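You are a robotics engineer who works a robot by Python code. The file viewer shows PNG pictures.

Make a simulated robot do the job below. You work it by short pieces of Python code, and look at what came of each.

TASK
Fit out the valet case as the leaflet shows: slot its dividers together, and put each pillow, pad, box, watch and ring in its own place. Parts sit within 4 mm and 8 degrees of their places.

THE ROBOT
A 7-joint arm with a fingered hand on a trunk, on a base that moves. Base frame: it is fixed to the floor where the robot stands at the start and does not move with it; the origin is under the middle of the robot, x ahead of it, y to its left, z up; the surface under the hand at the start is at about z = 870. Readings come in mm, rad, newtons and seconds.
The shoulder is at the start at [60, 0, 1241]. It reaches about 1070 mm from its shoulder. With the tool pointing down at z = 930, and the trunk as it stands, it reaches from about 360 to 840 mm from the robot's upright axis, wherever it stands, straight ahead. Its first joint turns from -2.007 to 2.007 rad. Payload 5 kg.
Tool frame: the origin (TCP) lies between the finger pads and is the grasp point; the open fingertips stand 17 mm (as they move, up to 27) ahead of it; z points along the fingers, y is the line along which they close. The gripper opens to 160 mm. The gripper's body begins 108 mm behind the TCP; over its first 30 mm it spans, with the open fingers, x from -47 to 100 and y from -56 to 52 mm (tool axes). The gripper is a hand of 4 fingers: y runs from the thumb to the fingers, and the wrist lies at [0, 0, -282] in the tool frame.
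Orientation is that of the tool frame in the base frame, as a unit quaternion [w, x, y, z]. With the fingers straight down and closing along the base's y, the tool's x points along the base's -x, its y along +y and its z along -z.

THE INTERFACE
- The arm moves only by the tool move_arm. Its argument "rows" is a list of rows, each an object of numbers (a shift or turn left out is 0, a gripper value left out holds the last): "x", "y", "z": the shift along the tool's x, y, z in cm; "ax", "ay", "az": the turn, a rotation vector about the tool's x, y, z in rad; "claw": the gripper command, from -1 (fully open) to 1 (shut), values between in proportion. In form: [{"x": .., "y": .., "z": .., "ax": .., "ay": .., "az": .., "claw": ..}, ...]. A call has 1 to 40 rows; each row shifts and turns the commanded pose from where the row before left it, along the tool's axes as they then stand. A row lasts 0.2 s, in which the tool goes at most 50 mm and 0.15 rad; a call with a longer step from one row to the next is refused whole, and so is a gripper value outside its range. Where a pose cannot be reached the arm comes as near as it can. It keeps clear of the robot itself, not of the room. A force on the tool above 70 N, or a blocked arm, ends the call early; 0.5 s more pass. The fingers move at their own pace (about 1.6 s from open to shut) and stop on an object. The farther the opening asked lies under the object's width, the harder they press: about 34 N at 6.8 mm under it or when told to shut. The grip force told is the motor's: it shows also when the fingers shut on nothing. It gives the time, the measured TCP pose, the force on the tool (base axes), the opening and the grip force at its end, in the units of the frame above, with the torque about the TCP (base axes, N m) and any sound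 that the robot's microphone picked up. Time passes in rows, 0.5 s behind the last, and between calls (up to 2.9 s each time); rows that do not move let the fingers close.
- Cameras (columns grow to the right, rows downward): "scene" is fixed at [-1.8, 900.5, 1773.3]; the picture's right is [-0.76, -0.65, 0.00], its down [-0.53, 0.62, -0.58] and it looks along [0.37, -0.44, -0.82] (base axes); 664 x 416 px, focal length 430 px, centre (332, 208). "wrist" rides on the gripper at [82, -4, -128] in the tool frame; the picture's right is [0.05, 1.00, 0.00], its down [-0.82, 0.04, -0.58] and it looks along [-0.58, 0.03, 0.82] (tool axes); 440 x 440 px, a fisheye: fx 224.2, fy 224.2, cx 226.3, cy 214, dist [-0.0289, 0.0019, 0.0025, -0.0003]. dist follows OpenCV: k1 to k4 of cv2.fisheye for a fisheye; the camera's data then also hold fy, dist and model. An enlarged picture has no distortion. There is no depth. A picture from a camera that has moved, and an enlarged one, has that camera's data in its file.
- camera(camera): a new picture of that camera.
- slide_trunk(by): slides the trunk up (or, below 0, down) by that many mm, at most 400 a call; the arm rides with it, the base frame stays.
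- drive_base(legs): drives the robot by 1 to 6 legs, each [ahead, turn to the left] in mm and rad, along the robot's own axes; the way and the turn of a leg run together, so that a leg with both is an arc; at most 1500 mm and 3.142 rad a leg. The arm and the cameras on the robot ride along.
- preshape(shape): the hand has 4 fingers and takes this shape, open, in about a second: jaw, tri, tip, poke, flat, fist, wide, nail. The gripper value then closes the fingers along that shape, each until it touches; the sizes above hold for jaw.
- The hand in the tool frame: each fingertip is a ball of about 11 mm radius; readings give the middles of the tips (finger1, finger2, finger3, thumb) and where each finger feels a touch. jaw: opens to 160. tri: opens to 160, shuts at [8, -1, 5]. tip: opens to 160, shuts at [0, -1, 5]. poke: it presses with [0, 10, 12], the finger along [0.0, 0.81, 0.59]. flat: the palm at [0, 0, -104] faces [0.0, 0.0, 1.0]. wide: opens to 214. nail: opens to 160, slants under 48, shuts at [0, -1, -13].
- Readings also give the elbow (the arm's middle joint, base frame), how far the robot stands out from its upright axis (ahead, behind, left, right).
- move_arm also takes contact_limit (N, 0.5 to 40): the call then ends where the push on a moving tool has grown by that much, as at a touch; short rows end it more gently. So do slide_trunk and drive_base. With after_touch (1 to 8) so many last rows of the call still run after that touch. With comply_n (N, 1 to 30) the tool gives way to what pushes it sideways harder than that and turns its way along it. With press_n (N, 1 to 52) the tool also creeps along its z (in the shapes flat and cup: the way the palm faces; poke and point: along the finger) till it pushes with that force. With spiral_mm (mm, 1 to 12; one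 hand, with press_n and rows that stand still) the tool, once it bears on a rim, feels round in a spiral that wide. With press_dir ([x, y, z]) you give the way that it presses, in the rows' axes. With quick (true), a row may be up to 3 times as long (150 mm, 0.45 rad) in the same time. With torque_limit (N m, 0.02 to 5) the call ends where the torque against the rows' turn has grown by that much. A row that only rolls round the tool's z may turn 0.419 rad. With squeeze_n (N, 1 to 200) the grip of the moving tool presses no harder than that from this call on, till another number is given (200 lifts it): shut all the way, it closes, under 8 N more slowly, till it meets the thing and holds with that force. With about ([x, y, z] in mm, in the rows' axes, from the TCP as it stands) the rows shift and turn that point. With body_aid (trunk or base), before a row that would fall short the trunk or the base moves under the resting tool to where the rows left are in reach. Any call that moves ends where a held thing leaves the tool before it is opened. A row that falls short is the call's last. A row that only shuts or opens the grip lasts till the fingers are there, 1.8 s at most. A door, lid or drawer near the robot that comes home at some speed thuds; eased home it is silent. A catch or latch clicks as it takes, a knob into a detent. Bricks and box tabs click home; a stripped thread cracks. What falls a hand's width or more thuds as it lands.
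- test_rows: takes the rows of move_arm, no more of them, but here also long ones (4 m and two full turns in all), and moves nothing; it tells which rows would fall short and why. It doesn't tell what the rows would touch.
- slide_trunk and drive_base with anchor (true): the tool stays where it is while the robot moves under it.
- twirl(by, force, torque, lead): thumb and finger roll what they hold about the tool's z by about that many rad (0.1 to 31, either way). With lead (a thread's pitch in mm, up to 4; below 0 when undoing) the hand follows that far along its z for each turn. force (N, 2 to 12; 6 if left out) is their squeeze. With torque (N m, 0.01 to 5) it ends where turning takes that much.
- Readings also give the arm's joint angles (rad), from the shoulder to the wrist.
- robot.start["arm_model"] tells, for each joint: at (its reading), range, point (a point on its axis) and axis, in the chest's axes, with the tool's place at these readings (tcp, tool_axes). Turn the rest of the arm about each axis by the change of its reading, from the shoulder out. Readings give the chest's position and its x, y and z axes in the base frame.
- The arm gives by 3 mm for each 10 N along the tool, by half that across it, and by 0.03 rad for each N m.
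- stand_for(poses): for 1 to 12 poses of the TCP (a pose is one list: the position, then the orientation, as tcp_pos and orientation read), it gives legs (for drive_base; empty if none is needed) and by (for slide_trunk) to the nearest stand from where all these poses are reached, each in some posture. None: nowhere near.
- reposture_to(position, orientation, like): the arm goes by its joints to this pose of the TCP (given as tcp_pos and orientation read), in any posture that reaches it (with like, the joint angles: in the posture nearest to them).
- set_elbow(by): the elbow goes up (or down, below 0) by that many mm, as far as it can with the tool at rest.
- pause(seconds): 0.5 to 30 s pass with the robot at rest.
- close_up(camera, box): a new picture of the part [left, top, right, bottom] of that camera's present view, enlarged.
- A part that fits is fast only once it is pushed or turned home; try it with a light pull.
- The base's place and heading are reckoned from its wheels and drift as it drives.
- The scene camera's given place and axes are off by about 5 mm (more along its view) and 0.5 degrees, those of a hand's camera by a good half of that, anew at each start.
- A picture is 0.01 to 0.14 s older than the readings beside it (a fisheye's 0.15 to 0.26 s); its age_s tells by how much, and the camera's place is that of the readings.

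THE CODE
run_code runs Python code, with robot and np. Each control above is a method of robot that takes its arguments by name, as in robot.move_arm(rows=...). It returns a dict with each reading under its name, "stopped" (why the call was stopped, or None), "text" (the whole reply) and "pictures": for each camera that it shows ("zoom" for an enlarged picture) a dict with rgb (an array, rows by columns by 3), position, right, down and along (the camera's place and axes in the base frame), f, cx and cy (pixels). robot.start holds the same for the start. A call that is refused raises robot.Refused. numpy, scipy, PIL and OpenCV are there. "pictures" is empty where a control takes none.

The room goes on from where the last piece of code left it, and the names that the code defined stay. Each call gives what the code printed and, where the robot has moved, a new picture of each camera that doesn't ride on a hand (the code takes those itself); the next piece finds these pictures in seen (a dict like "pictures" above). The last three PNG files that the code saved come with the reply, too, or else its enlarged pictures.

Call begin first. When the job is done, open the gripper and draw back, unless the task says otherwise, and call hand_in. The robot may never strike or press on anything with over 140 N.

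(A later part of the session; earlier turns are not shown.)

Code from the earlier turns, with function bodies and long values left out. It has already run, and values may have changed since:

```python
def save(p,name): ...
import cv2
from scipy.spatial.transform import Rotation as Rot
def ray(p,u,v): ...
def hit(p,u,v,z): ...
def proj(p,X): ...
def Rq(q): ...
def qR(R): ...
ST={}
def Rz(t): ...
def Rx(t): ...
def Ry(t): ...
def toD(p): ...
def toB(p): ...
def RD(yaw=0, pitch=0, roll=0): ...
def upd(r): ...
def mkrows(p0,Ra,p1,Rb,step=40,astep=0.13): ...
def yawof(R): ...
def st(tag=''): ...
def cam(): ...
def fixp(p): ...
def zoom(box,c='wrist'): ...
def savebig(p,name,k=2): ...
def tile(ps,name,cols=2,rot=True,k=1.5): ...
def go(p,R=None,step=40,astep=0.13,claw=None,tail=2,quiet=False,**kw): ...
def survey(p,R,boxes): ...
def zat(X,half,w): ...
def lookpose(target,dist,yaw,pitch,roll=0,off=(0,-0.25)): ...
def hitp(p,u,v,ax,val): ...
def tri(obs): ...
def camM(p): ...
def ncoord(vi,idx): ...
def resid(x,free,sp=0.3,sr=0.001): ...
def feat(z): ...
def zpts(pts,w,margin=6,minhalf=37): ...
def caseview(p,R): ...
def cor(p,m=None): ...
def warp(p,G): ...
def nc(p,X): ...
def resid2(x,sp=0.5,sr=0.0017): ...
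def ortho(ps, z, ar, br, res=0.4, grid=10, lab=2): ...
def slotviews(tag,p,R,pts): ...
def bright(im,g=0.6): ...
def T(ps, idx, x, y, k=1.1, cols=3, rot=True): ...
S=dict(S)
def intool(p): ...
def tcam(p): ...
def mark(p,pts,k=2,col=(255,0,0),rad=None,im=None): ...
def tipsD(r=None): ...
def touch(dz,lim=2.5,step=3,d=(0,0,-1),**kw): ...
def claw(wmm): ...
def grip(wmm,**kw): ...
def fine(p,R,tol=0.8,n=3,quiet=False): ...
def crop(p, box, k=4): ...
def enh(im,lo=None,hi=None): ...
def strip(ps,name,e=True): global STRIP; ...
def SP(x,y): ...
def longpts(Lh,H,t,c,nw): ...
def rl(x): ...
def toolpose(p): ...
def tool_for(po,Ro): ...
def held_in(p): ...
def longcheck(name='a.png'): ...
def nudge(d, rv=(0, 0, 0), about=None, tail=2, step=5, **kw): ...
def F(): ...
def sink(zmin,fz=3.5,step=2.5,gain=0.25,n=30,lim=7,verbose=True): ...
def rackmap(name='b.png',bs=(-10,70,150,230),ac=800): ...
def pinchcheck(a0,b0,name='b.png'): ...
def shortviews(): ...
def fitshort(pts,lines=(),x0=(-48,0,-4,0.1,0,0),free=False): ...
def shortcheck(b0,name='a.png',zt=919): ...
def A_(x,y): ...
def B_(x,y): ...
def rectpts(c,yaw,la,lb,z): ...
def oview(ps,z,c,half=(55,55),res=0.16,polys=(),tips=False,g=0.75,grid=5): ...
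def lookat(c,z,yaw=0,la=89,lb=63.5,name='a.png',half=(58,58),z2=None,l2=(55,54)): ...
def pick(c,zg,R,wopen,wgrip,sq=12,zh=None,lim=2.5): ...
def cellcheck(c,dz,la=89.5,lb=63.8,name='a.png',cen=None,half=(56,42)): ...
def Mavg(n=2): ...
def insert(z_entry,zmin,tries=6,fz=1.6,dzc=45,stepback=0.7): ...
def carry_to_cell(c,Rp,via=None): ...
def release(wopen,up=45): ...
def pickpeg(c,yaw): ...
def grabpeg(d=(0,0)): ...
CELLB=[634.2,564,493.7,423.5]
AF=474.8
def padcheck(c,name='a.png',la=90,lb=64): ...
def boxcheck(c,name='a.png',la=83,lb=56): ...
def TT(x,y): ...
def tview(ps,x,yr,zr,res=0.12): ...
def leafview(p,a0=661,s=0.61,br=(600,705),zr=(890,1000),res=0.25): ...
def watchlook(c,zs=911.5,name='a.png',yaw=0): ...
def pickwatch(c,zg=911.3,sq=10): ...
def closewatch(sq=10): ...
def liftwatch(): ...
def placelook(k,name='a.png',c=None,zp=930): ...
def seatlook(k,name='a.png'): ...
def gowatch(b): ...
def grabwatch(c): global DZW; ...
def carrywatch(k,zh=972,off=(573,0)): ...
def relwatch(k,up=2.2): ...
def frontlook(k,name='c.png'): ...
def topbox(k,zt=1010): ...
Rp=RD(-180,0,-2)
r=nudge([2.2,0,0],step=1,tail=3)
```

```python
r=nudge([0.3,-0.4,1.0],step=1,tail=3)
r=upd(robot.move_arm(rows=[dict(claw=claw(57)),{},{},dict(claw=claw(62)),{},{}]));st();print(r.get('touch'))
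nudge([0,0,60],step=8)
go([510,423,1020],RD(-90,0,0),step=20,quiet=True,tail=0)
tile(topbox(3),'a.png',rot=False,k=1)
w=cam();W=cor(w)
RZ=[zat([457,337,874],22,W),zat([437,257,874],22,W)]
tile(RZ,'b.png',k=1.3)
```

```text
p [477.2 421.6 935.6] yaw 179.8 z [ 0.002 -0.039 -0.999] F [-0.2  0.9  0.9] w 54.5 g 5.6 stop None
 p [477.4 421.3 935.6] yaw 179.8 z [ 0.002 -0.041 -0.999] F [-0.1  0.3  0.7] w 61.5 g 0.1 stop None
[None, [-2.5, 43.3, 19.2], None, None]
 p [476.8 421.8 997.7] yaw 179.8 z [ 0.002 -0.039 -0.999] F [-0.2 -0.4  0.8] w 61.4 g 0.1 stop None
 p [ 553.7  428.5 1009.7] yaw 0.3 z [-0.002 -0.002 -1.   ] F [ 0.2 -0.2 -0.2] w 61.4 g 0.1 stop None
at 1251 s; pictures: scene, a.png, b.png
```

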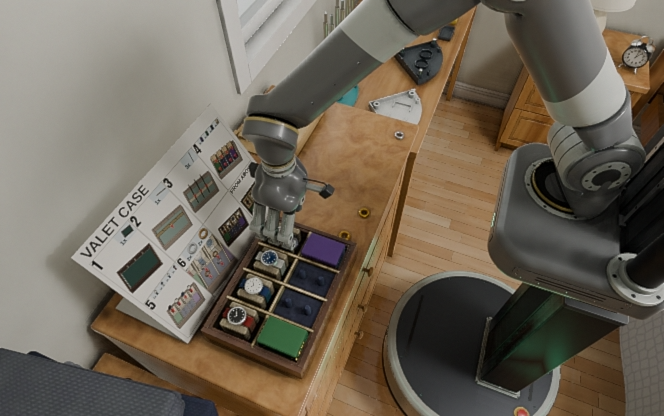

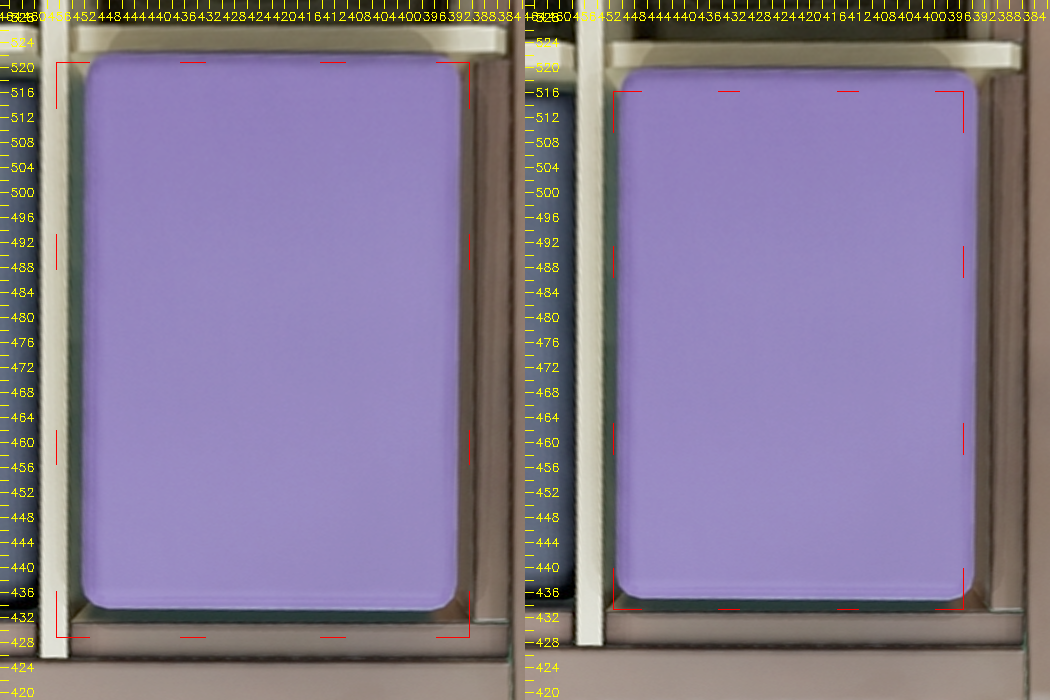

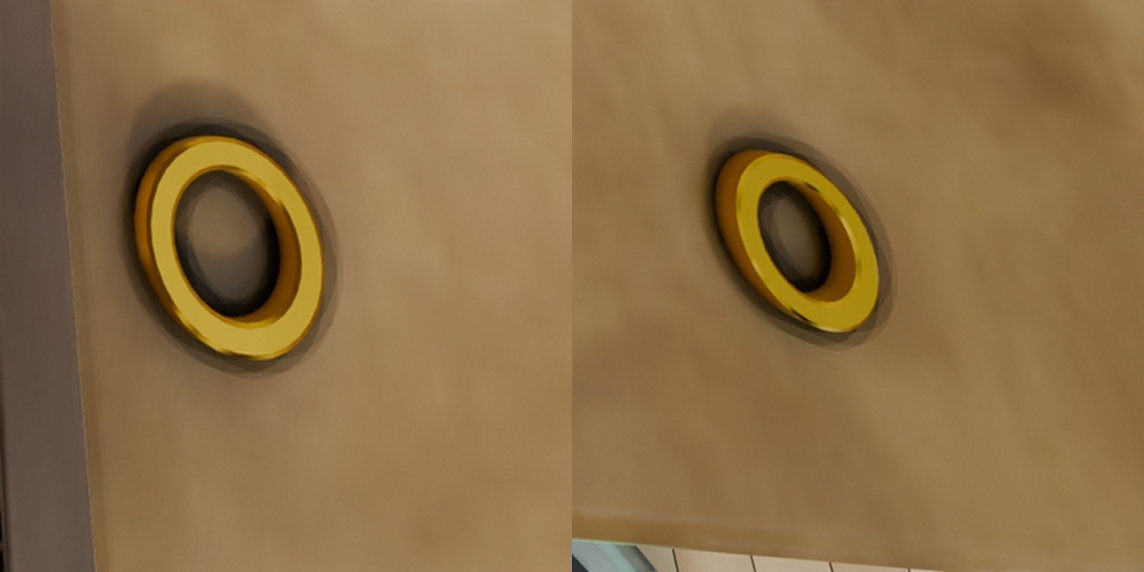

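```python
grip(150)
go([540,470,1000],RD(0,0,0),step=20,tail=3)
w=cam();W=cor(w)
def lp(b,z): return np.array([661+0.61*(z-870),b,z])
ims=[]
for b,z,br,zr in ((545,935,(490,600),(880,995)),(445,925,(390,500),(880,995)),(340,925,(285,395),(880,995))):
    go([550,b-8,1010],RD(0,0,0),step=25,tail=3,quiet=True)
    w=cam();W=cor(w)
    zz=zpts(np.array([lp(bb,z_) for bb in br for z_ in (zr[0],zr[1]-25)]),W,minhalf=20)
    ims.append(leafview(zz,br=br,zr=zr,res=0.2))
tile([bright(i,0.8) for i in ims],'a.png',cols=3,rot=False,k=1)
```

```text
p [ 541.6  467.1 1002.4] yaw 0.1 z [ 0.002  0.002 -1.   ] F [-0.3  0.3  0.1] w 148.6 g 0.0 stop None
at 1259 s; pictures: scene, a.png
```

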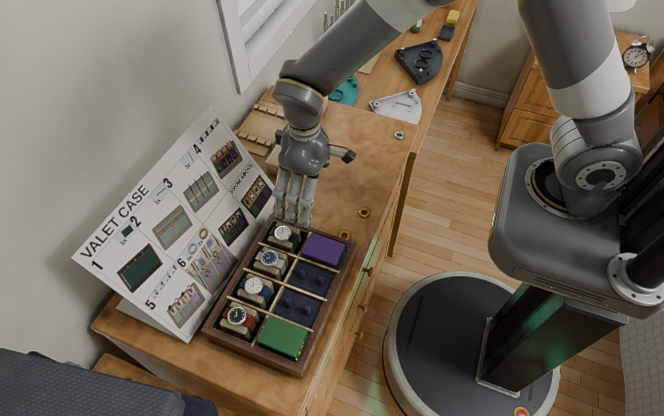

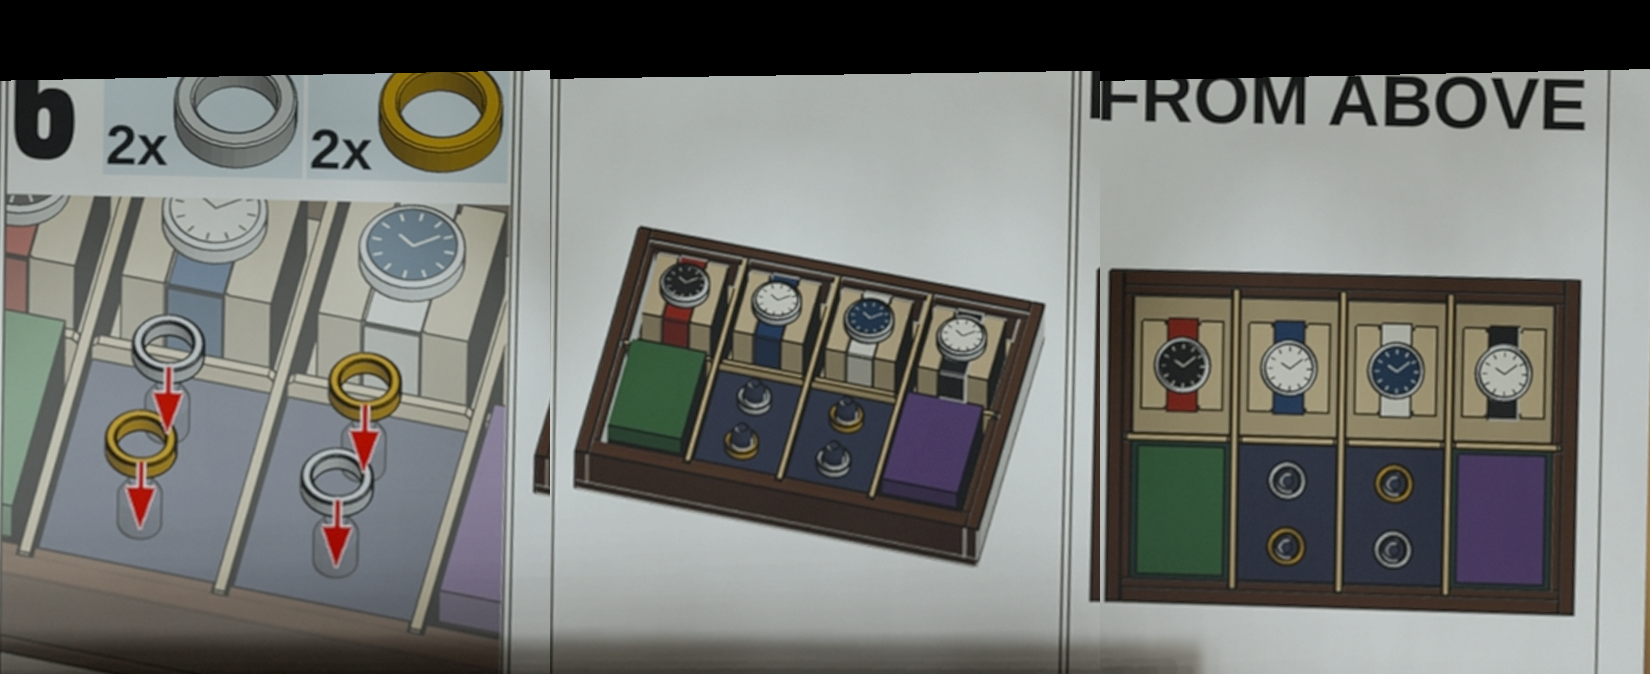

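```python
go([480,280,1010],RD(-50,0,0),step=25,quiet=True,tail=0)
Rr=RD(-90,0,0)
go([440,257,985],Rr,step=25,quiet=True)
upd(robot.preshape(shape='nail'))
for wv in (70,46,38): r=grip(wv)
print(r['width'],r['fingertips'])
def ringlook(c,zt=877.5,name='a.png',half=24,tips=True):
    w=cam();W=cor(w)
    zz=zpts(rectpts(c,0,2*half+6,2*half+6,zt),W,minhalf=20)
    t=np.linspace(0,2*np.pi,25)
    im=oview([zz],zt,c,(half,half),res=0.07,g=0.8,grid=2,tips=tips)
    n=im.shape[0]
    for rad in (13,8.75):
        for a in t: cv2.circle(im,(int(n/2+rad/0.07*np.cos(a)),int(n/2+rad/0.07*np.sin(a))),1,(255,0,0),-1)
    tp,R=toolpose(zz)
    cv2.drawMarker(im,(int(n/2-(tp[1]-c[1])/0.07),int(n/2-(tp[0]-c[0])/0.07)),(0,255,0),cv2.MARKER_CROSS,20,1)
    raw=cv2.resize(np.asarray(zz['rgb']).astype(np.uint8),(n,n),interpolation=cv2.INTER_CUBIC)
    tile([im,raw],name,rot=False,k=1);print('tool',tp.round(1),'yaw',round(yawof(R),1))
    return zz
go([437,257,930],Rr,step=15,quiet=True);fine([437,257,905],Rr,tol=1.2)
zz=ringlook((437,257))
```

```text
37.0 [[30.1, 124.7, -15.9], [0.1, 29.0, -10.9], [-30.0, 123.8, -13.2], [-0.6, -31.4, -13.9]]
 p [435.9 256.5 904.6] yaw -89.7 z [-0.002 -0.001 -1.   ] F [-0.3 -0.1  0. ] w 36.9 g 0.0 stop None
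tool [435.7 257.1 905.5] yaw -89.7
at 1274 s; pictures: scene, a.png
```

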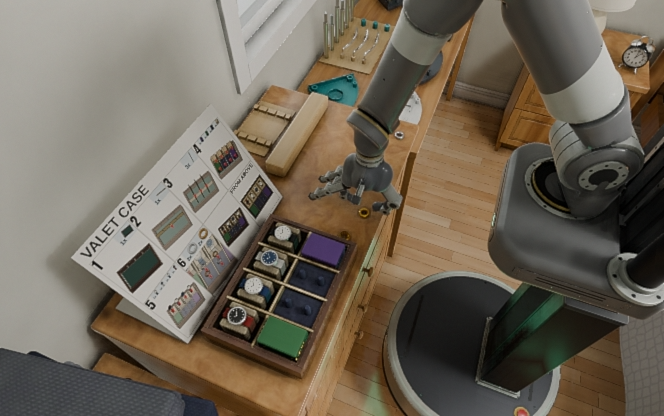

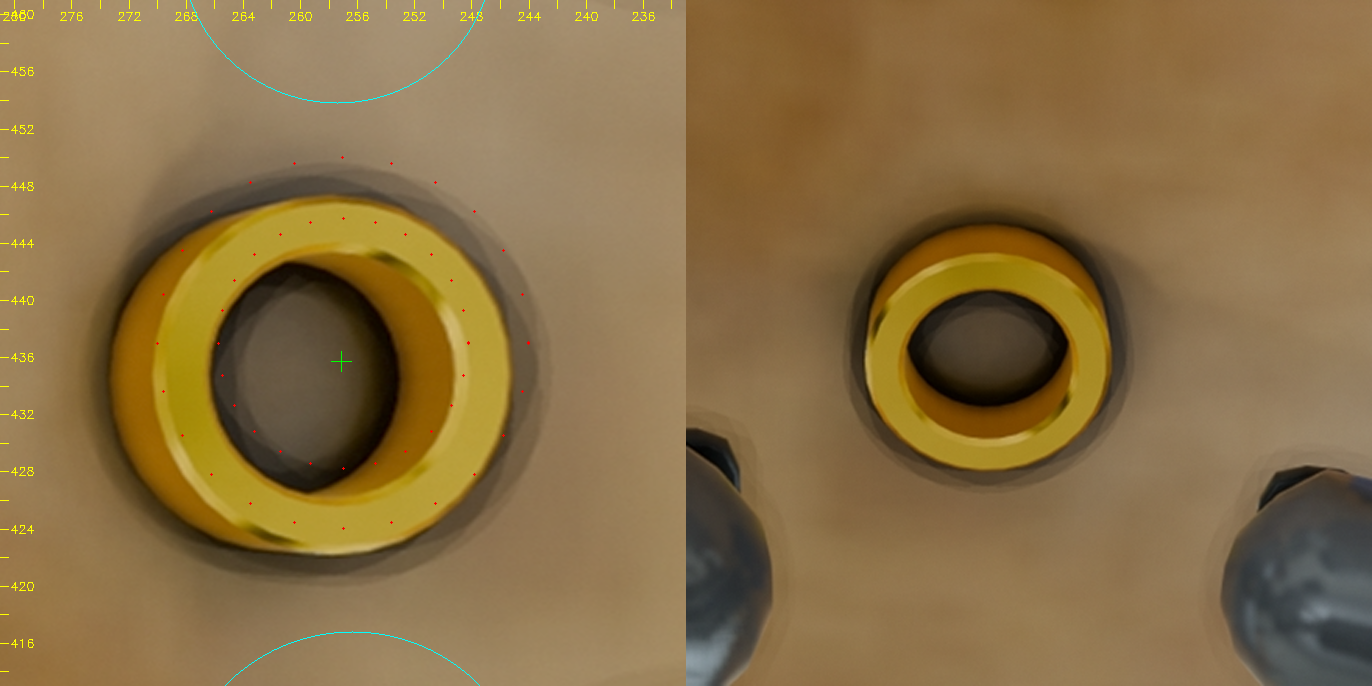

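```python
fine([435.2,257.6,885],Rr,tol=1.0)
r=touch(18,lim=1.5,step=2);r=upd(robot.move_arm(rows=[{},{}]));st();print(r.get('touch'),r['fingertips'])
zz=ringlook((435,257.8))
```

```text
p [435.9 255.8 885.6] yaw -89.7 z [ 0.007 -0.002 -1.   ] F [ 0.1  0.1 -0.1] w 37.2 g 0.1 stop None
 p [436.2 256.9 869.2] yaw -89.7 z [ 0.007  0.    -1.   ] F [-0.4  0.2  0.9] w 37.0 g 0.0 stop stopped in row 9: the force on the tool changed by as much as was asked; the commanded pose now lies on the row's line, as far along as the tool got
 p [436.1 256.9 869.2] yaw -89.7 z [ 0.007  0.    -1.   ] F [0.3 0.1 0.7] w 37.6 g 0.0 stop None
None [[30.3, 125.3, -15.1], [0.2, 29.8, -10.3], [-29.6, 123.0, -13.7], [-0.6, -31.4, -13.9]]
tool [434.9 256.7 869.6] yaw -89.7
at 1279 s; pictures: scene, a.png
```

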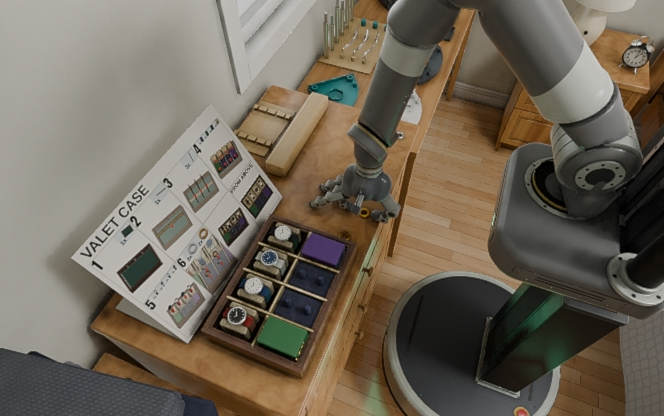

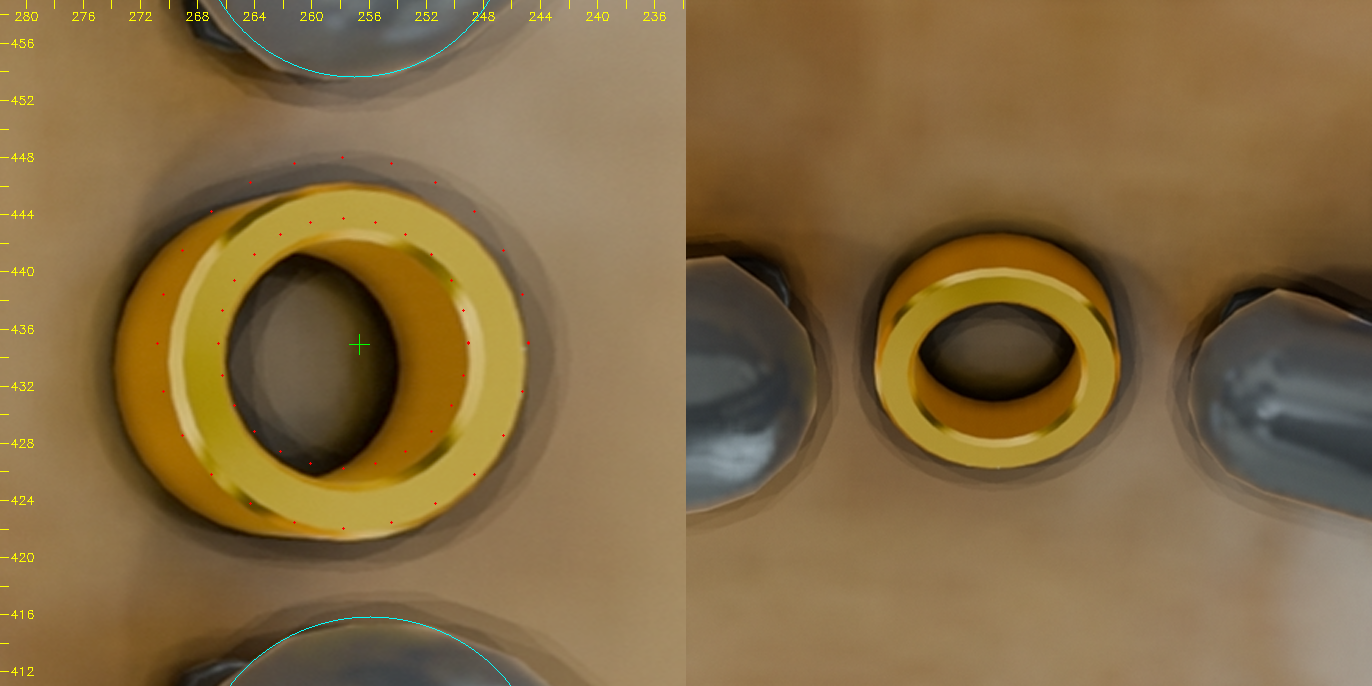

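```python
nudge([-0.8,0.6,0.5],quiet=True)
r=upd(robot.move_arm(rows=[{},{},{}],press_n=3));st();print(r.get('touch'),r['fingertips'])
r=upd(robot.move_arm(rows=[dict(claw=1),{},{}],press_n=3,squeeze_n=5));st();print(r.get('touch'),r['fingertips'])
z0=ST['p'][2]
r=upd(robot.move_arm(rows=[dict(z=-0.8),dict(z=-0.8),{},{}]));st();print(r.get('touch'),r['fingertips'])
zz=ringlook(ST['p'][:2],zt=877.5+ST['p'][2]-z0)
```

```text
p [435.3 258.5 868.6] yaw -89.7 z [ 0.007  0.    -1.   ] F [0.1 0.3 2. ] w 38.0 g 0.1 stop None
[None, [-0.9, 22.4, -1.4], None, [-0.2, -32.0, -0.8]] [[30.3, 125.3, -15.1], [0.8, 28.9, -12.0], [-29.6, 123.0, -13.7], [-0.6, -31.4, -13.9]]
 p [435.2 258.5 868.8] yaw -89.7 z [ 0.003  0.002 -1.   ] F [-1.1 -0.4  2.8] w 19.8 g 4.7 stop None
[None, [0.6, 11.5, -7.0], None, [-1.0, -17.4, -6.9]] [[30.3, 125.3, -15.1], [-0.1, 19.6, -10.7], [-29.6, 123.0, -13.7], [1.3, -24.8, -13.6]]
 p [436.  258.8 883.8] yaw -89.7 z [ 0.007  0.    -1.   ] F [-0.3 -0.1 -0.2] w 15.6 g 5.2 stop None
[None, [0.0, 8.9, -4.6], None, [-3.3, -15.6, -1.3]] [[29.9, 104.2, 0.3], [-0.3, 17.6, -11.7], [-29.6, 108.4, -2.4], [0.0, -23.5, -12.7]]
tool [433.4 257.8 883.7] yaw -89.7
at 1284 s; pictures: scene, a.png
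```

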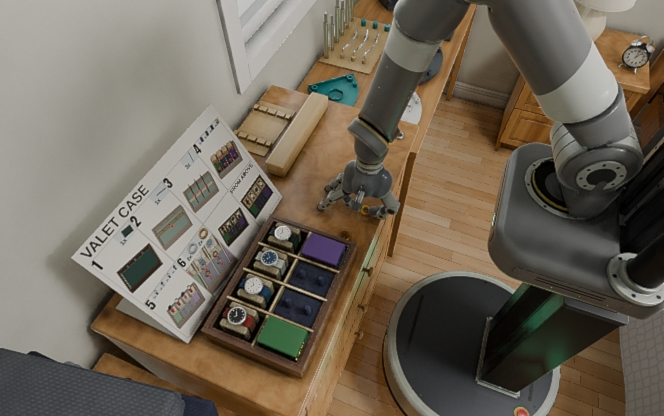

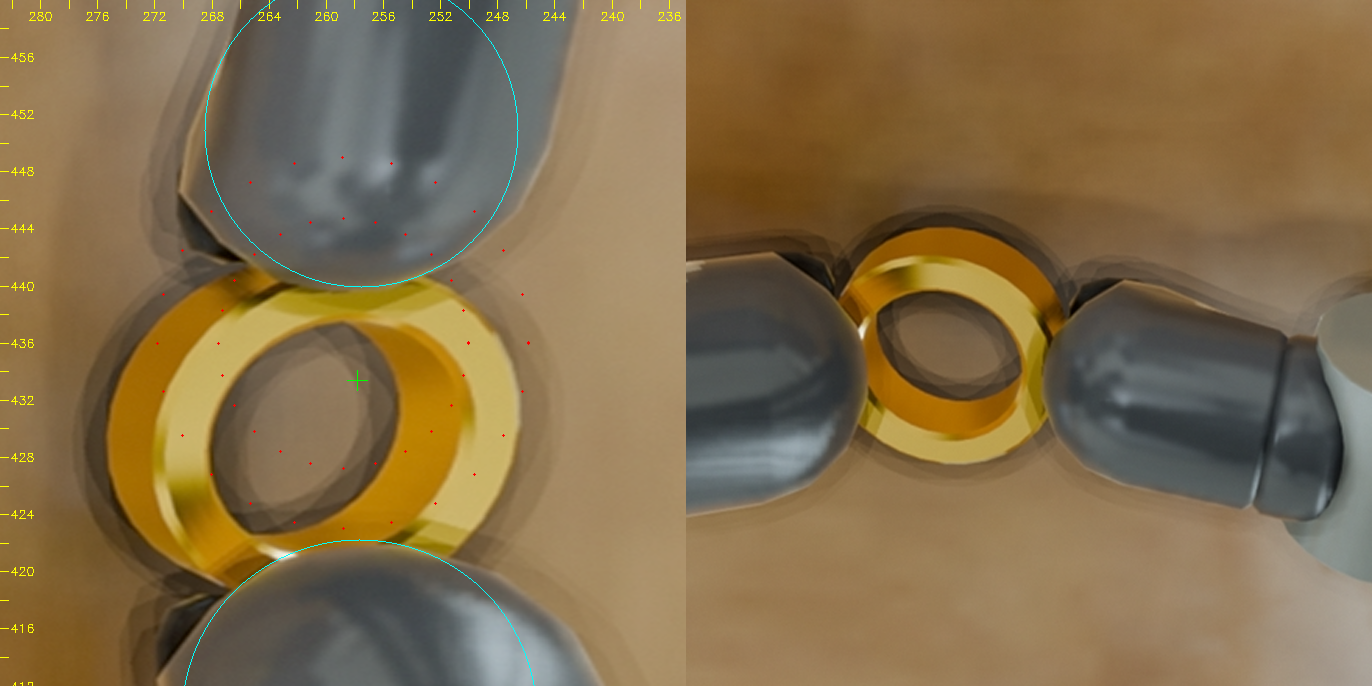

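```python
r=upd(robot.move_arm(rows=[{},{},{},{}]));st();print(r.get('touch'),r['fingertips'])
w=cam();tw=tcam(w)
u,v=proj(tw,[0,-3,-2])[0];print(u,v)
zr=zoom([u-24,v-24,u+24,v+24]);savebig(zr,'a.png',2)
uv=proj(S,ST['p'])[0];zs=zoom([uv[0]-30,uv[1]-30,uv[0]+30,uv[1]+20],'scene');savebig(zs,'b.png',1.5)
```

```text
p [436.  258.8 883.7] yaw -89.7 z [ 0.007  0.    -1.   ] F [ 0.2  0.1 -0. ] w 15.6 g 5.0 stop None
[None, [0.4, 8.6, -5.3], None, [-3.9, -15.4, -1.6]] [[29.5, 100.3, 1.4], [-0.3, 17.6, -11.7], [-29.9, 106.3, -0.8], [0.0, -23.5, -12.7]]
226.21908007926572 208.92332188821266
at 1285 s; pictures: scene, a.png, b.png
```

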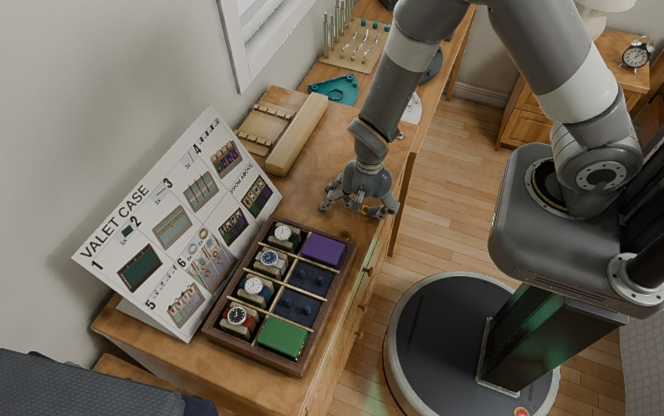

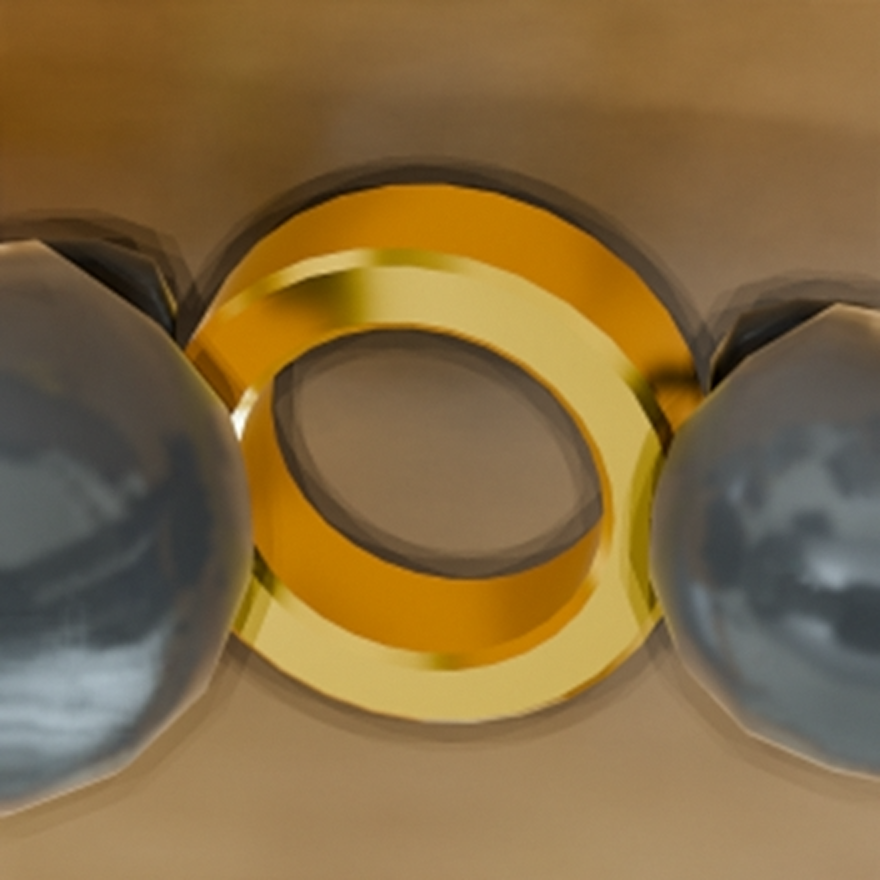

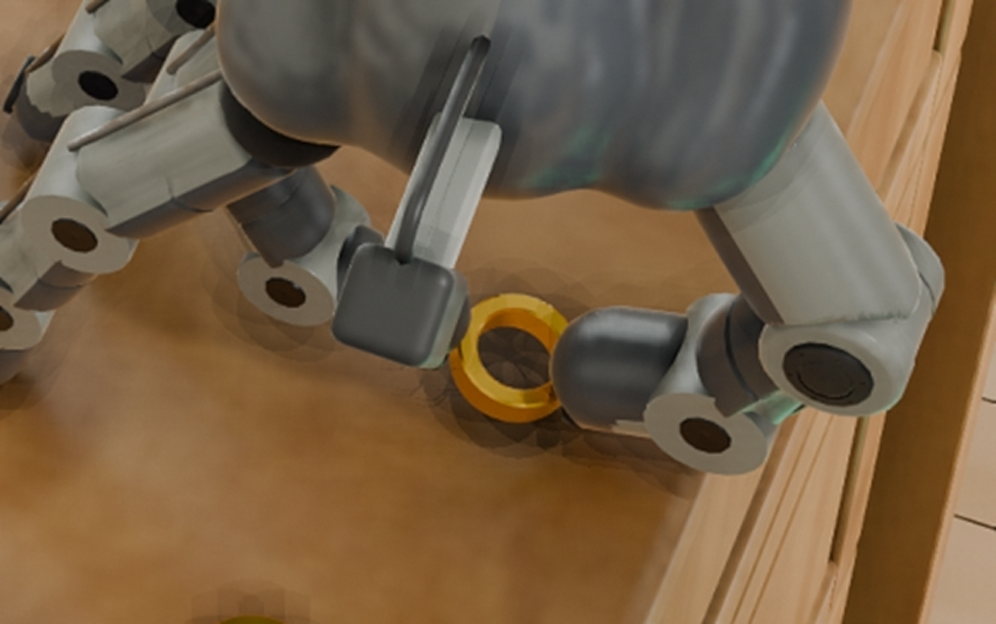

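```python
from scipy.optimize import least_squares
def fitring(p,sets,x0=(0,-3,-2,0,0),k=2,H=7.5,RO=12.5,RI=8.5):
    t=np.linspace(0,2*np.pi,721)
    def circ(x,rad,h):
        Q=Rot.from_rotvec([x[3],x[4],0]).as_matrix()
        return x[:3]+np.c_[rad*np.cos(t),rad*np.sin(t),np.full_like(t,h)]@Q.T
    geo={'ti':(RI+0.3,-H/2+0.2),'to':(RO-0.1,-H/2+0.4),'bi':(RI,H/2-0.5),'bo':(RO,H/2-0.5)}
    def res(x):
        out=[]
        for n,pts in sets.items():
            uv=proj(p,circ(np.array(x),*geo[n]));q=(np.array(pts)+0.5)/k-0.5
            out+=list(np.linalg.norm(q[:,None]-uv[None],axis=2).min(1))
        return np.array(out)
    s=least_squares(res,x0,diff_step=None,x_scale=[1,1,1,.05,.05],method='trf',loss='soft_l1',jac='3-point')
    return s.x,np.sqrt(np.mean(s.fun**2))
sets={'ti':[(300,355),(350,330),(400,324),(470,338),(540,380),(590,435),(606,500),(590,580),(540,635),(450,668),(360,655),(290,600)],
'to':[(280,672),(360,710),(450,722),(560,700),(630,650),(260,285),(380,250),(470,265),(560,305),(640,375)],
'bi':[(275,420),(310,500),(390,562),(470,578),(550,560),(598,520)],
'bo':[(230,275),(320,205),(420,184),(520,205),(610,260),(680,350)]}
def totool(p):
    q=cor(p);tp,R=toolpose(p);o=dict(q)
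    o['position']=R.T@(np.array(q['position'])-tp)
    for n in('right','down','along'): o[n]=R.T@np.array(q[n])
    return o
x,e=fitring(tcam(zr),sets);print(x[:3].round(2),np.degrees(x[3:]).round(1),e)
```

```text
[-1.04 -3.3  -2.12] [-12.   -4.1] 1.5380017702997388
at 1285 s; pictures: none, as the robot has not moved
```

```python
for i in range(5):
    r=touch(2,lim=2.5,step=2);r=upd(robot.move_arm(rows=[{},{}]));st();print(r.get('touch'),r['fingertips'])
    if F()[2]>2.5: break
```

```text
p [436.2 258.3 882.8] yaw -89.7 z [ 0.007  0.    -1.   ] F [ 0.1  0.3 -0. ] w 15.6 g 5.2 stop None
[None, [0.0, 9.0, -4.0], None, [-4.1, -16.0, -1.8]] [[29.5, 100.3, 1.4], [-0.3, 17.6, -11.7], [-29.9, 106.3, -0.8], [0.0, -23.5, -12.7]]
 p [437.5 257.2 880.2] yaw -89.7 z [ 0.012  0.001 -1.   ] F [-0.4  0.2  0.8] w 15.6 g 5.6 stop None
[[29.8, 100.1, 11.4], [0.0, 8.9, -4.5], None, [-4.4, -15.9, -2.2]] [[29.5, 100.3, 1.4], [-0.3, 17.6, -11.7], [-29.9, 106.3, -0.8], [0.0, -23.5, -12.7]]
 p [434.5 257.8 879.3] yaw -89.7 z [ 0.014  0.005 -1.   ] F [-0.7  0.1  2.5] w 15.6 g 5.1 stop None
[[30.3, 99.6, 9.7], [0.2, 8.4, -4.9], None, [-4.3, -16.3, -1.8]] [[29.2, 99.6, 2.2], [-0.3, 17.6, -11.7], [-29.9, 106.3, -0.8], [0.0, -23.5, -12.7]]
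at 1288 s; pictures: scene
```

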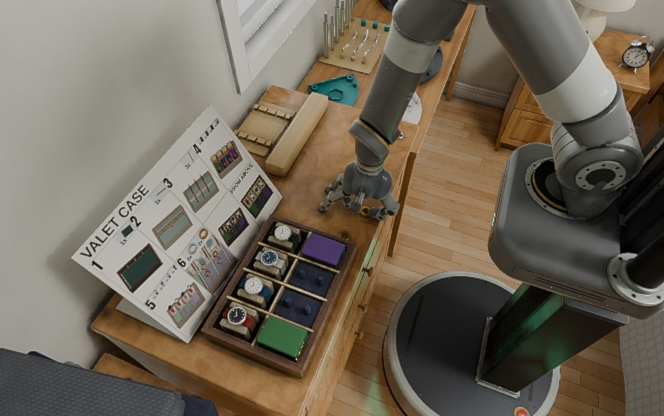

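```python
nudge([0,0,4],quiet=True)
for wv in (8,12,14):
    r=upd(robot.move_arm(rows=[dict(claw=claw(wv)),{},{},{},{}]));st(str(wv));print(r.get('touch'),r['fingertips'])
```

```text
8 p [435.4 259.6 881.4] yaw -89.6 z [ 0.008  0.003 -1.   ] F [-0.1  0.2  0.1] w 15.6 g 4.8 stop None
[[30.9, 99.9, 12.0], [0.4, 8.3, -5.4], None, [-4.1, -15.9, -1.8]] [[29.2, 99.6, 2.2], [-0.3, 17.6, -11.7], [-29.9, 106.3, -0.8], [0.0, -23.5, -12.7]]
12 p [435.4 259.6 881.4] yaw -89.6 z [ 0.008  0.003 -1.   ] F [0.1 0.2 0.1] w 15.6 g 4.4 stop None
[[30.0, 100.5, 11.7], [0.3, 9.3, -5.2], None, [-5.4, -15.7, -2.5]] [[29.2, 99.6, 2.2], [0.4, 17.5, -10.8], [-29.9, 106.3, -0.8], [-0.4, -23.2, -13.6]]
14 p [435.4 259.6 881.4] yaw -89.6 z [ 0.008  0.003 -1.   ] F [-0.   0.1  0. ] w 15.4 g 5.4 stop None
[[30.5, 101.0, 11.6], [1.1, 8.4, -7.2], None, [-4.8, -14.9, -1.6]] [[29.2, 99.6, 2.2], [0.4, 17.5, -10.8], [-29.9, 106.3, -0.8], [-0.4, -23.2, -13.6]]
at 1292 s; pictures: scene
```

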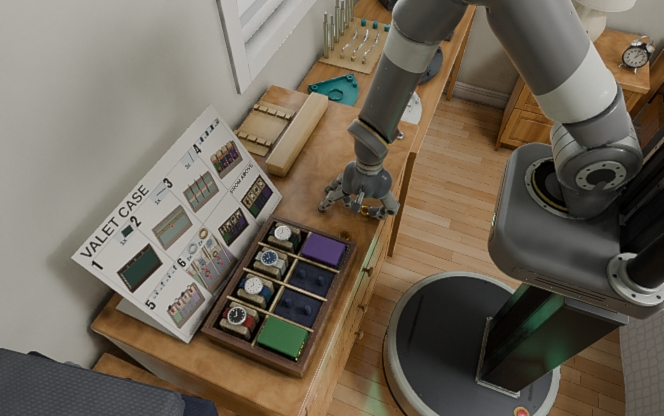

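```python
nudge([0,0,8],quiet=True);nudge([65,-10,0],step=10,quiet=True)
r=upd(robot.move_arm(rows=[{},{}]));st();print(r.get('touch'),r['fingertips'])
nudge([0,0,-4],quiet=True)
r=upd(robot.move_arm(rows=[dict(claw=claw(14)),{},{},{},{}],squeeze_n=200));st();print(r.get('touch'),r['fingertips'])
r=upd(robot.move_arm(rows=[{},{},{},{},{}]));st();print(r.get('touch'),r['fingertips'])
```

```text
p [500.2 248.3 888.7] yaw -89.7 z [ 0.006  0.002 -1.   ] F [ 0.1  0.  -0.2] w 16.1 g 4.9 stop None
[None, [0.0, 9.1, -5.9], None, [-4.9, -16.5, -2.2]] [[29.2, 99.6, 2.2], [-0.2, 17.1, -12.1], [-29.9, 106.3, -0.8], [-0.4, -23.2, -13.6]]
 p [501.3 249.  885.8] yaw -89.7 z [ 0.008  0.003 -1.   ] F [-0.1  0.1 -0.2] w 15.0 g 4.5 stop None
[None, [-0.2, 8.6, -4.0], None, [-4.5, -16.0, -2.1]] [[29.7, 95.1, 3.5], [-0.1, 17.0, -10.8], [-29.8, 96.3, 3.9], [0.6, -24.4, -13.2]]
 p [501.3 249.  885.8] yaw -89.7 z [ 0.008  0.003 -1.   ] F [-0.1 -0.  -0.3] w 15.0 g 3.7 stop None
[None, [-0.3, 9.5, -5.0], None, [-5.0, -16.5, -2.1]] [[29.3, 104.2, -0.9], [-0.1, 17.0, -10.8], [-29.6, 105.2, -0.9], [0.6, -24.4, -13.2]]
at 1299 s; pictures: scene
```

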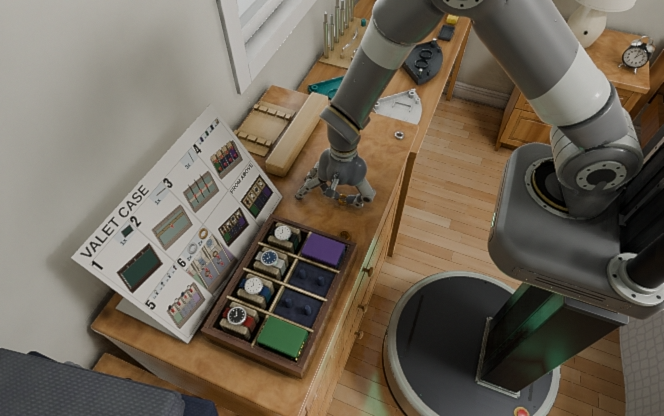

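```python
for i in range(4):
    r=upd(robot.move_arm(rows=[{},{}]));st();print(r['clock'],r.get('touch'),r['fingertips'])
w=cam();u,v=proj(tcam(w),[0,-3,-2])[0]
zr=zoom([u-24,v-24,u+24,v+24]);savebig(zr,'a.png',2)
```

```text
 p [501.2 249.  885.8] yaw -89.7 z [ 0.008  0.003 -1.   ] F [-0.4  0.2  0.1] w 15.0 g 3.5 stop None
1299.6 [None, [0.3, 9.8, -5.4], None, [-5.1, -15.9, -2.6]] [[30.7, 106.2, -1.8], [-0.1, 17.0, -10.8], [-29.3, 105.9, -1.6], [0.6, -24.4, -13.2]]
 p [501.3 249.  885.8] yaw -89.7 z [ 0.008  0.003 -1.   ] F [ 0.2  0.2 -0.2] w 15.0 g 3.9 stop None
1300.1 [None, [0.9, 8.9, -5.1], None, [-4.8, -15.9, -2.7]] [[30.7, 106.2, -1.8], [-0.1, 17.0, -10.8], [-29.3, 105.9, -1.6], [0.6, -24.4, -13.2]]
 p [501.3 249.  885.8] yaw -89.7 z [ 0.008  0.003 -1.   ] F [-0.2  0.3 -0.2] w 15.0 g 3.8 stop None
1300.6 [None, [-1.0, 8.5, -4.6], None, [-4.7, -15.7, -2.3]] [[30.7, 106.2, -1.8], [-0.1, 17.0, -10.8], [-29.3, 105.9, -1.6], [0.6, -24.4, -13.2]]
 p [501.3 249.  885.8] yaw -89.7 z [ 0.008  0.003 -1.   ] F [ 0.1  0.1 -0.3] w 15.0 g 3.4 stop None
1301.1 [None, [0.2, 8.8, -4.3], None, [-5.4, -16.7, -2.3]] [[30.7, 106.2, -1.8], [-0.1, 17.0, -10.8], [-29.3, 105.9, -1.6], [0.6, -24.4, -13.2]]
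at 1301 s; pictures: scene, a.png
```

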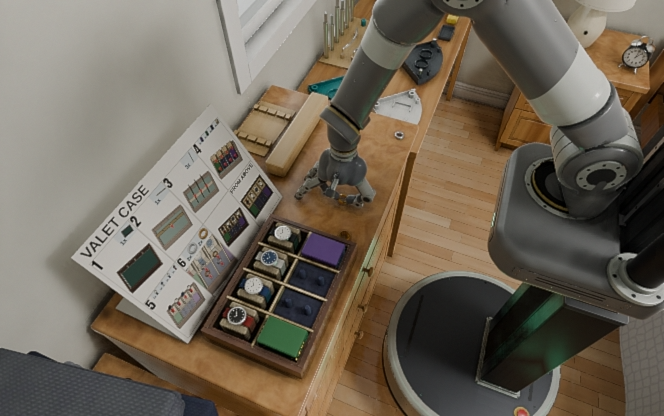

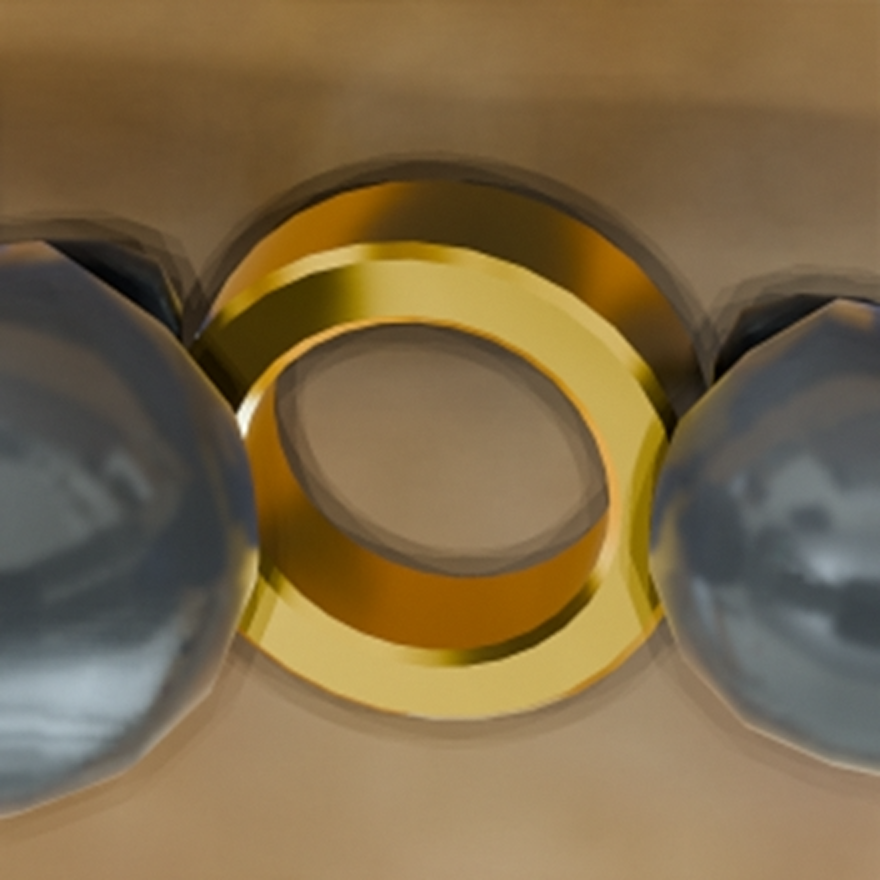

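```python
r=upd(robot.move_arm(rows=[dict(claw=claw(9)),{},{}],squeeze_n=5));st();print(r.get('touch'),r['fingertips'])
go(ST['p']+[0,0,30],step=6,quiet=True,tail=0);go([495,260,985],step=12);print(ST['r'].get('touch'))
def trows(path):
    rows=[];p,R=ST['p'],ST['R']
    for q,Q in path:
        rows+=mkrows(p,R,np.array(q,float),Q,400,0.7);p,R=np.array(q,float),Q
    return robot.test_rows(rows=rows)['text']
print(trows([([470,420,985],RD(-20,0,0)),([453,564,985],RD(55,0,6)),([453,564,922],RD(55,0,6))]))
print(trows([([470,420,985],RD(-20,0,0)),([494,494,985],RD(88,0,4)),([494,494,926],RD(88,0,4))]))
print([ (j['range'],j['at']) for j in robot.start['arm_model']['joints']] if isinstance(robot.start['arm_model'],dict) and 'joints' in robot.start['arm_model'] else robot.start['arm_model'])
```

```text
p [501.3 249.  885.8] yaw -89.7 z [ 0.008  0.003 -1.   ] F [-0.3 -0.1 -0. ] w 15.1 g 4.9 stop None
[None, [0.2, 9.1, -5.0], None, [-5.2, -15.9, -2.0]] [[30.1, 100.7, 0.5], [-0.1, 17.0, -10.8], [-29.8, 101.6, 1.1], [0.6, -24.4, -13.2]]
 p [494.1 261.6 985. ] yaw -89.7 z [ 0.008  0.003 -1.   ] F [-0.6 -0.1  0.2] w 15.1 g 4.8 stop None
[None, [0.0, 8.7, -5.2], None, [-4.4, -15.6, -2.2]]
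every row is in reach
fingertips at the last pose, as now bent (base frame): [[155.0, 676.0, 911.0], [243.0, 680.0, 931.0], [173.0, 733.0, 911.0], [281.0, 668.0, 938.0]]
every row is in reach
fingertips at the last pose, as now bent (base frame): [[231.0, 564.0, 918.0], [303.0, 615.0, 936.0], [215.0, 622.0, 918.0], [342.0, 626.0, 941.0]]
{'at': [-0.1501, 0.38903, 0.22951, 1.74568, -0.42953, 1.19555, -1.48266], 'range': [[-1.95477, 1.95477], [-0.31416, 2.70526], [-2.56563, 2.56563], [0.03491, 2.56563], [-2.86234, 2.86234], [-2.86234, 2.86234], [-3.00197, 3.00197]], 'point': [[59.9, -0.1, -99.9], [59.9, -0.1, 0.1], [103.5, 6.4, 107.5], [238.9, 36.0, 343.5], [357.3, 84.0, 310.9], [565.5, 176.0, 170.7], [565.5, 176.0, 100.7]], 'axis': [[0.0, 0.0001, -1.0], [-0.1495, 0.9888, 0.0001], [0.375, 0.0566, 0.9253], [-0.3537, 0.9314, 0.0864], [0.7786, 0.3444, -0.5246], [-0.076, 0.8628, -0.4998], [0.0003, 0.0005, -1.0]], 'slides': [False, False, False, False, False, False, False], 'tcp': [565.5, 176.1, -111.0], 'tool_axes': [[-1.0, 0.0, -0.0003], [0.0, 1.0, 0.0005], [0.0003, 0.0005, -1.0]]}
at 1305 s; pictures: scene
```

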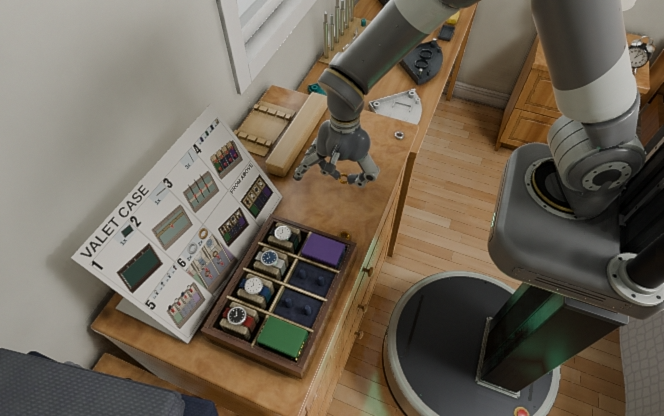

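```python
RC=np.array([-1.0,-3.2,-2.1])
go([475,400,990],RD(-25,0,0),step=15,astep=0.08,quiet=True,tail=0)
Rq_=RD(55,4,9)
def ringto(c,zc,R): return np.r_[c[0],c[1],zc]-R@RC
go(ringto((453,564),990,Rq_),Rq_,step=15,astep=0.08);print(ST['r'].get('touch'))
go(ringto((453,564),958,Rq_),Rq_,step=8,quiet=True)
fine(ringto((453,564),950,Rq_),Rq_,tol=1.3);print(tipsD().round(0))
def peglook(c,name='a.png',half=20):
    w=cam();W=cor(w);tp,R=toolpose(w);rc=tp+R@RC
    zz=zpts(np.vstack([rectpts(c,0,34,34,934),rectpts(c,0,24,24,910),rectpts(rc,0,34,34,rc[2]+4)]),W,minhalf=20)
    tp,R=toolpose(zz);rc=tp+R@RC;print('ring centre',rc.round(1))
    t=np.linspace(0,2*np.pi,25);ims=[]
    for z,rads in((934,(4,)),(rc[2]+3.6,(8.6,12.4))):
        im=oview([zz],z,c,(half,half),res=0.075,g=0.6,grid=2);n=im.shape[0]
        for rad in rads:
            for a in t: cv2.circle(im,(int(n/2+rad/0.075*np.cos(a)),int(n/2+rad/0.075*np.sin(a))),1,(255,0,0),-1)
        cv2.drawMarker(im,(int(n/2-(rc[1]-c[1])/0.075),int(n/2-(rc[0]-c[0])/0.075)),(0,255,0),cv2.MARKER_CROSS,16,1)
        ims.append(im)
    ims.append(cv2.resize(bright(np.asarray(zz['rgb']),0.6).astype(np.uint8),(n,n),interpolation=cv2.INTER_CUBIC))
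    tile(ims,name,cols=3,rot=False,k=1)
    return zz
zz=peglook((453,564))
```

```text
p [448.9 565.  990.4] yaw 55.1 z [ 0.085 -0.144 -0.986] F [-0.3 -0.  -0.5] w 15.1 g 5.3 stop None
[None, [-0.1, 8.6, -4.8], None, [-4.2, -15.6, -1.5]]
 p [450.5 564.1 948. ] yaw 55.1 z [ 0.087 -0.149 -0.985] F [-0.2 -0.1 -0.7] w 15.1 g 4.3 stop None
[[351. 595. 934.]
 [436. 575. 956.]
 [385. 645. 929.]
 [469. 552. 965.]]
ring centre [453.6 564.2 950.9]
at 1315 s; pictures: scene, a.png
```

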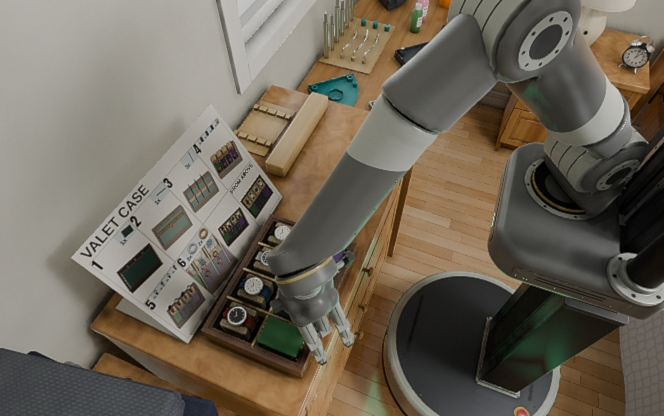

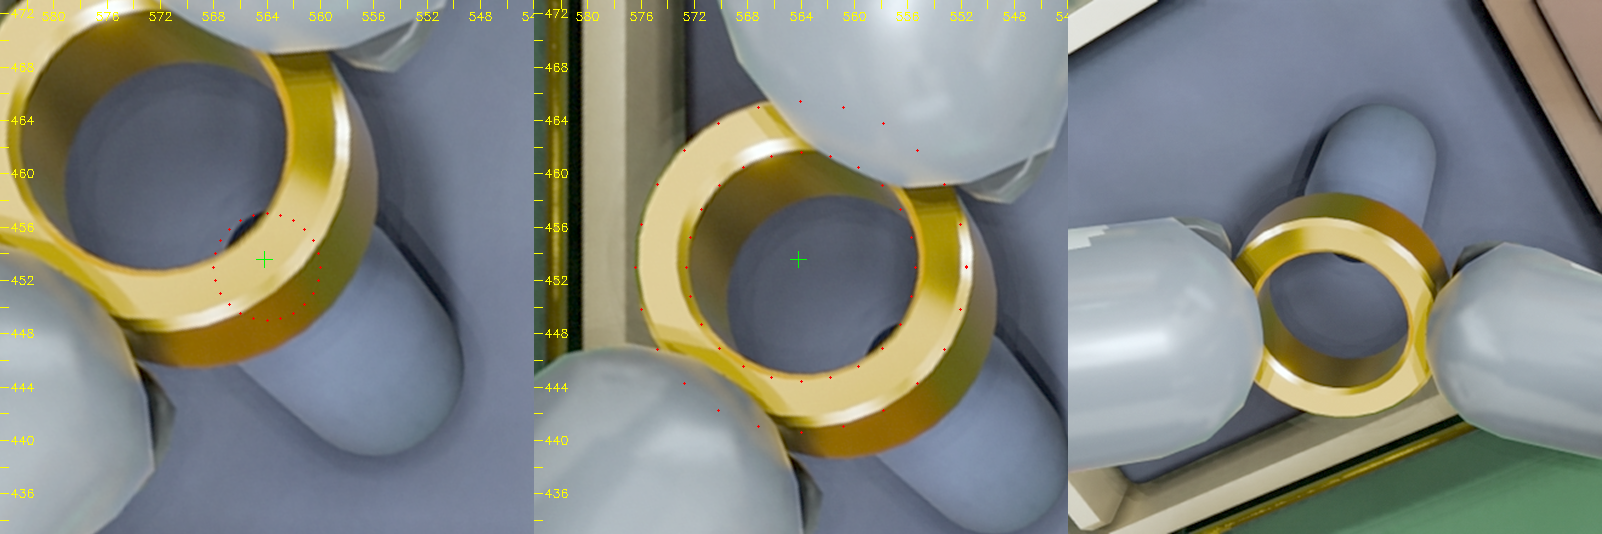

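```python
def peglook(c,name='a.png',half=19):
    w=cam();W=cor(w);tp,R=toolpose(w);rc=tp+R@RC
    zz=zpts(np.vstack([rectpts(c,0,34,34,934),rectpts(c,0,24,24,910),rectpts(rc,0,34,34,rc[2]+4)]),W,minhalf=20)
    tp,R=toolpose(zz);rc=tp+R@RC;print('ring centre',rc.round(1))
    t=np.linspace(0,2*np.pi,25);ims=[]
    for z,rads in((910,(7.75,)),(934,(4,)),(rc[2]+3.6,(8.6,12.4))):
        im=oview([zz],z,c,(half,half),res=0.075,g=0.6,grid=2);n=im.shape[0]
        cx,cy=n/2-(rc[1]-c[1])/0.075,n/2-(rc[0]-c[0])/0.075
        for rad in rads:
            for a in t: cv2.circle(im,(int(cx+rad/0.075*np.cos(a)),int(cy+rad/0.075*np.sin(a))),1,(255,0,0),-1)
        cv2.drawMarker(im,(int(cx),int(cy)),(0,255,0),cv2.MARKER_CROSS,16,1)
        ims.append(im)
    tile(ims,name,cols=3,rot=False,k=1)
    return zz
r=touch(9.5,lim=1.2,step=2);r=upd(robot.move_arm(rows=[{},{}]));st();print(r.get('touch'))
zz=peglook((453,564))
```

```text
p [450.1 565.9 939.5] yaw 55.1 z [ 0.087 -0.149 -0.985] F [-0.  -0.3  0.1] w 15.1 g 4.7 stop None
[None, [-0.6, 8.5, -5.2], None, [-4.4, -15.8, -2.4]]
ring centre [452.7 565.1 940.3]
at 1317 s; pictures: scene, a.png
```

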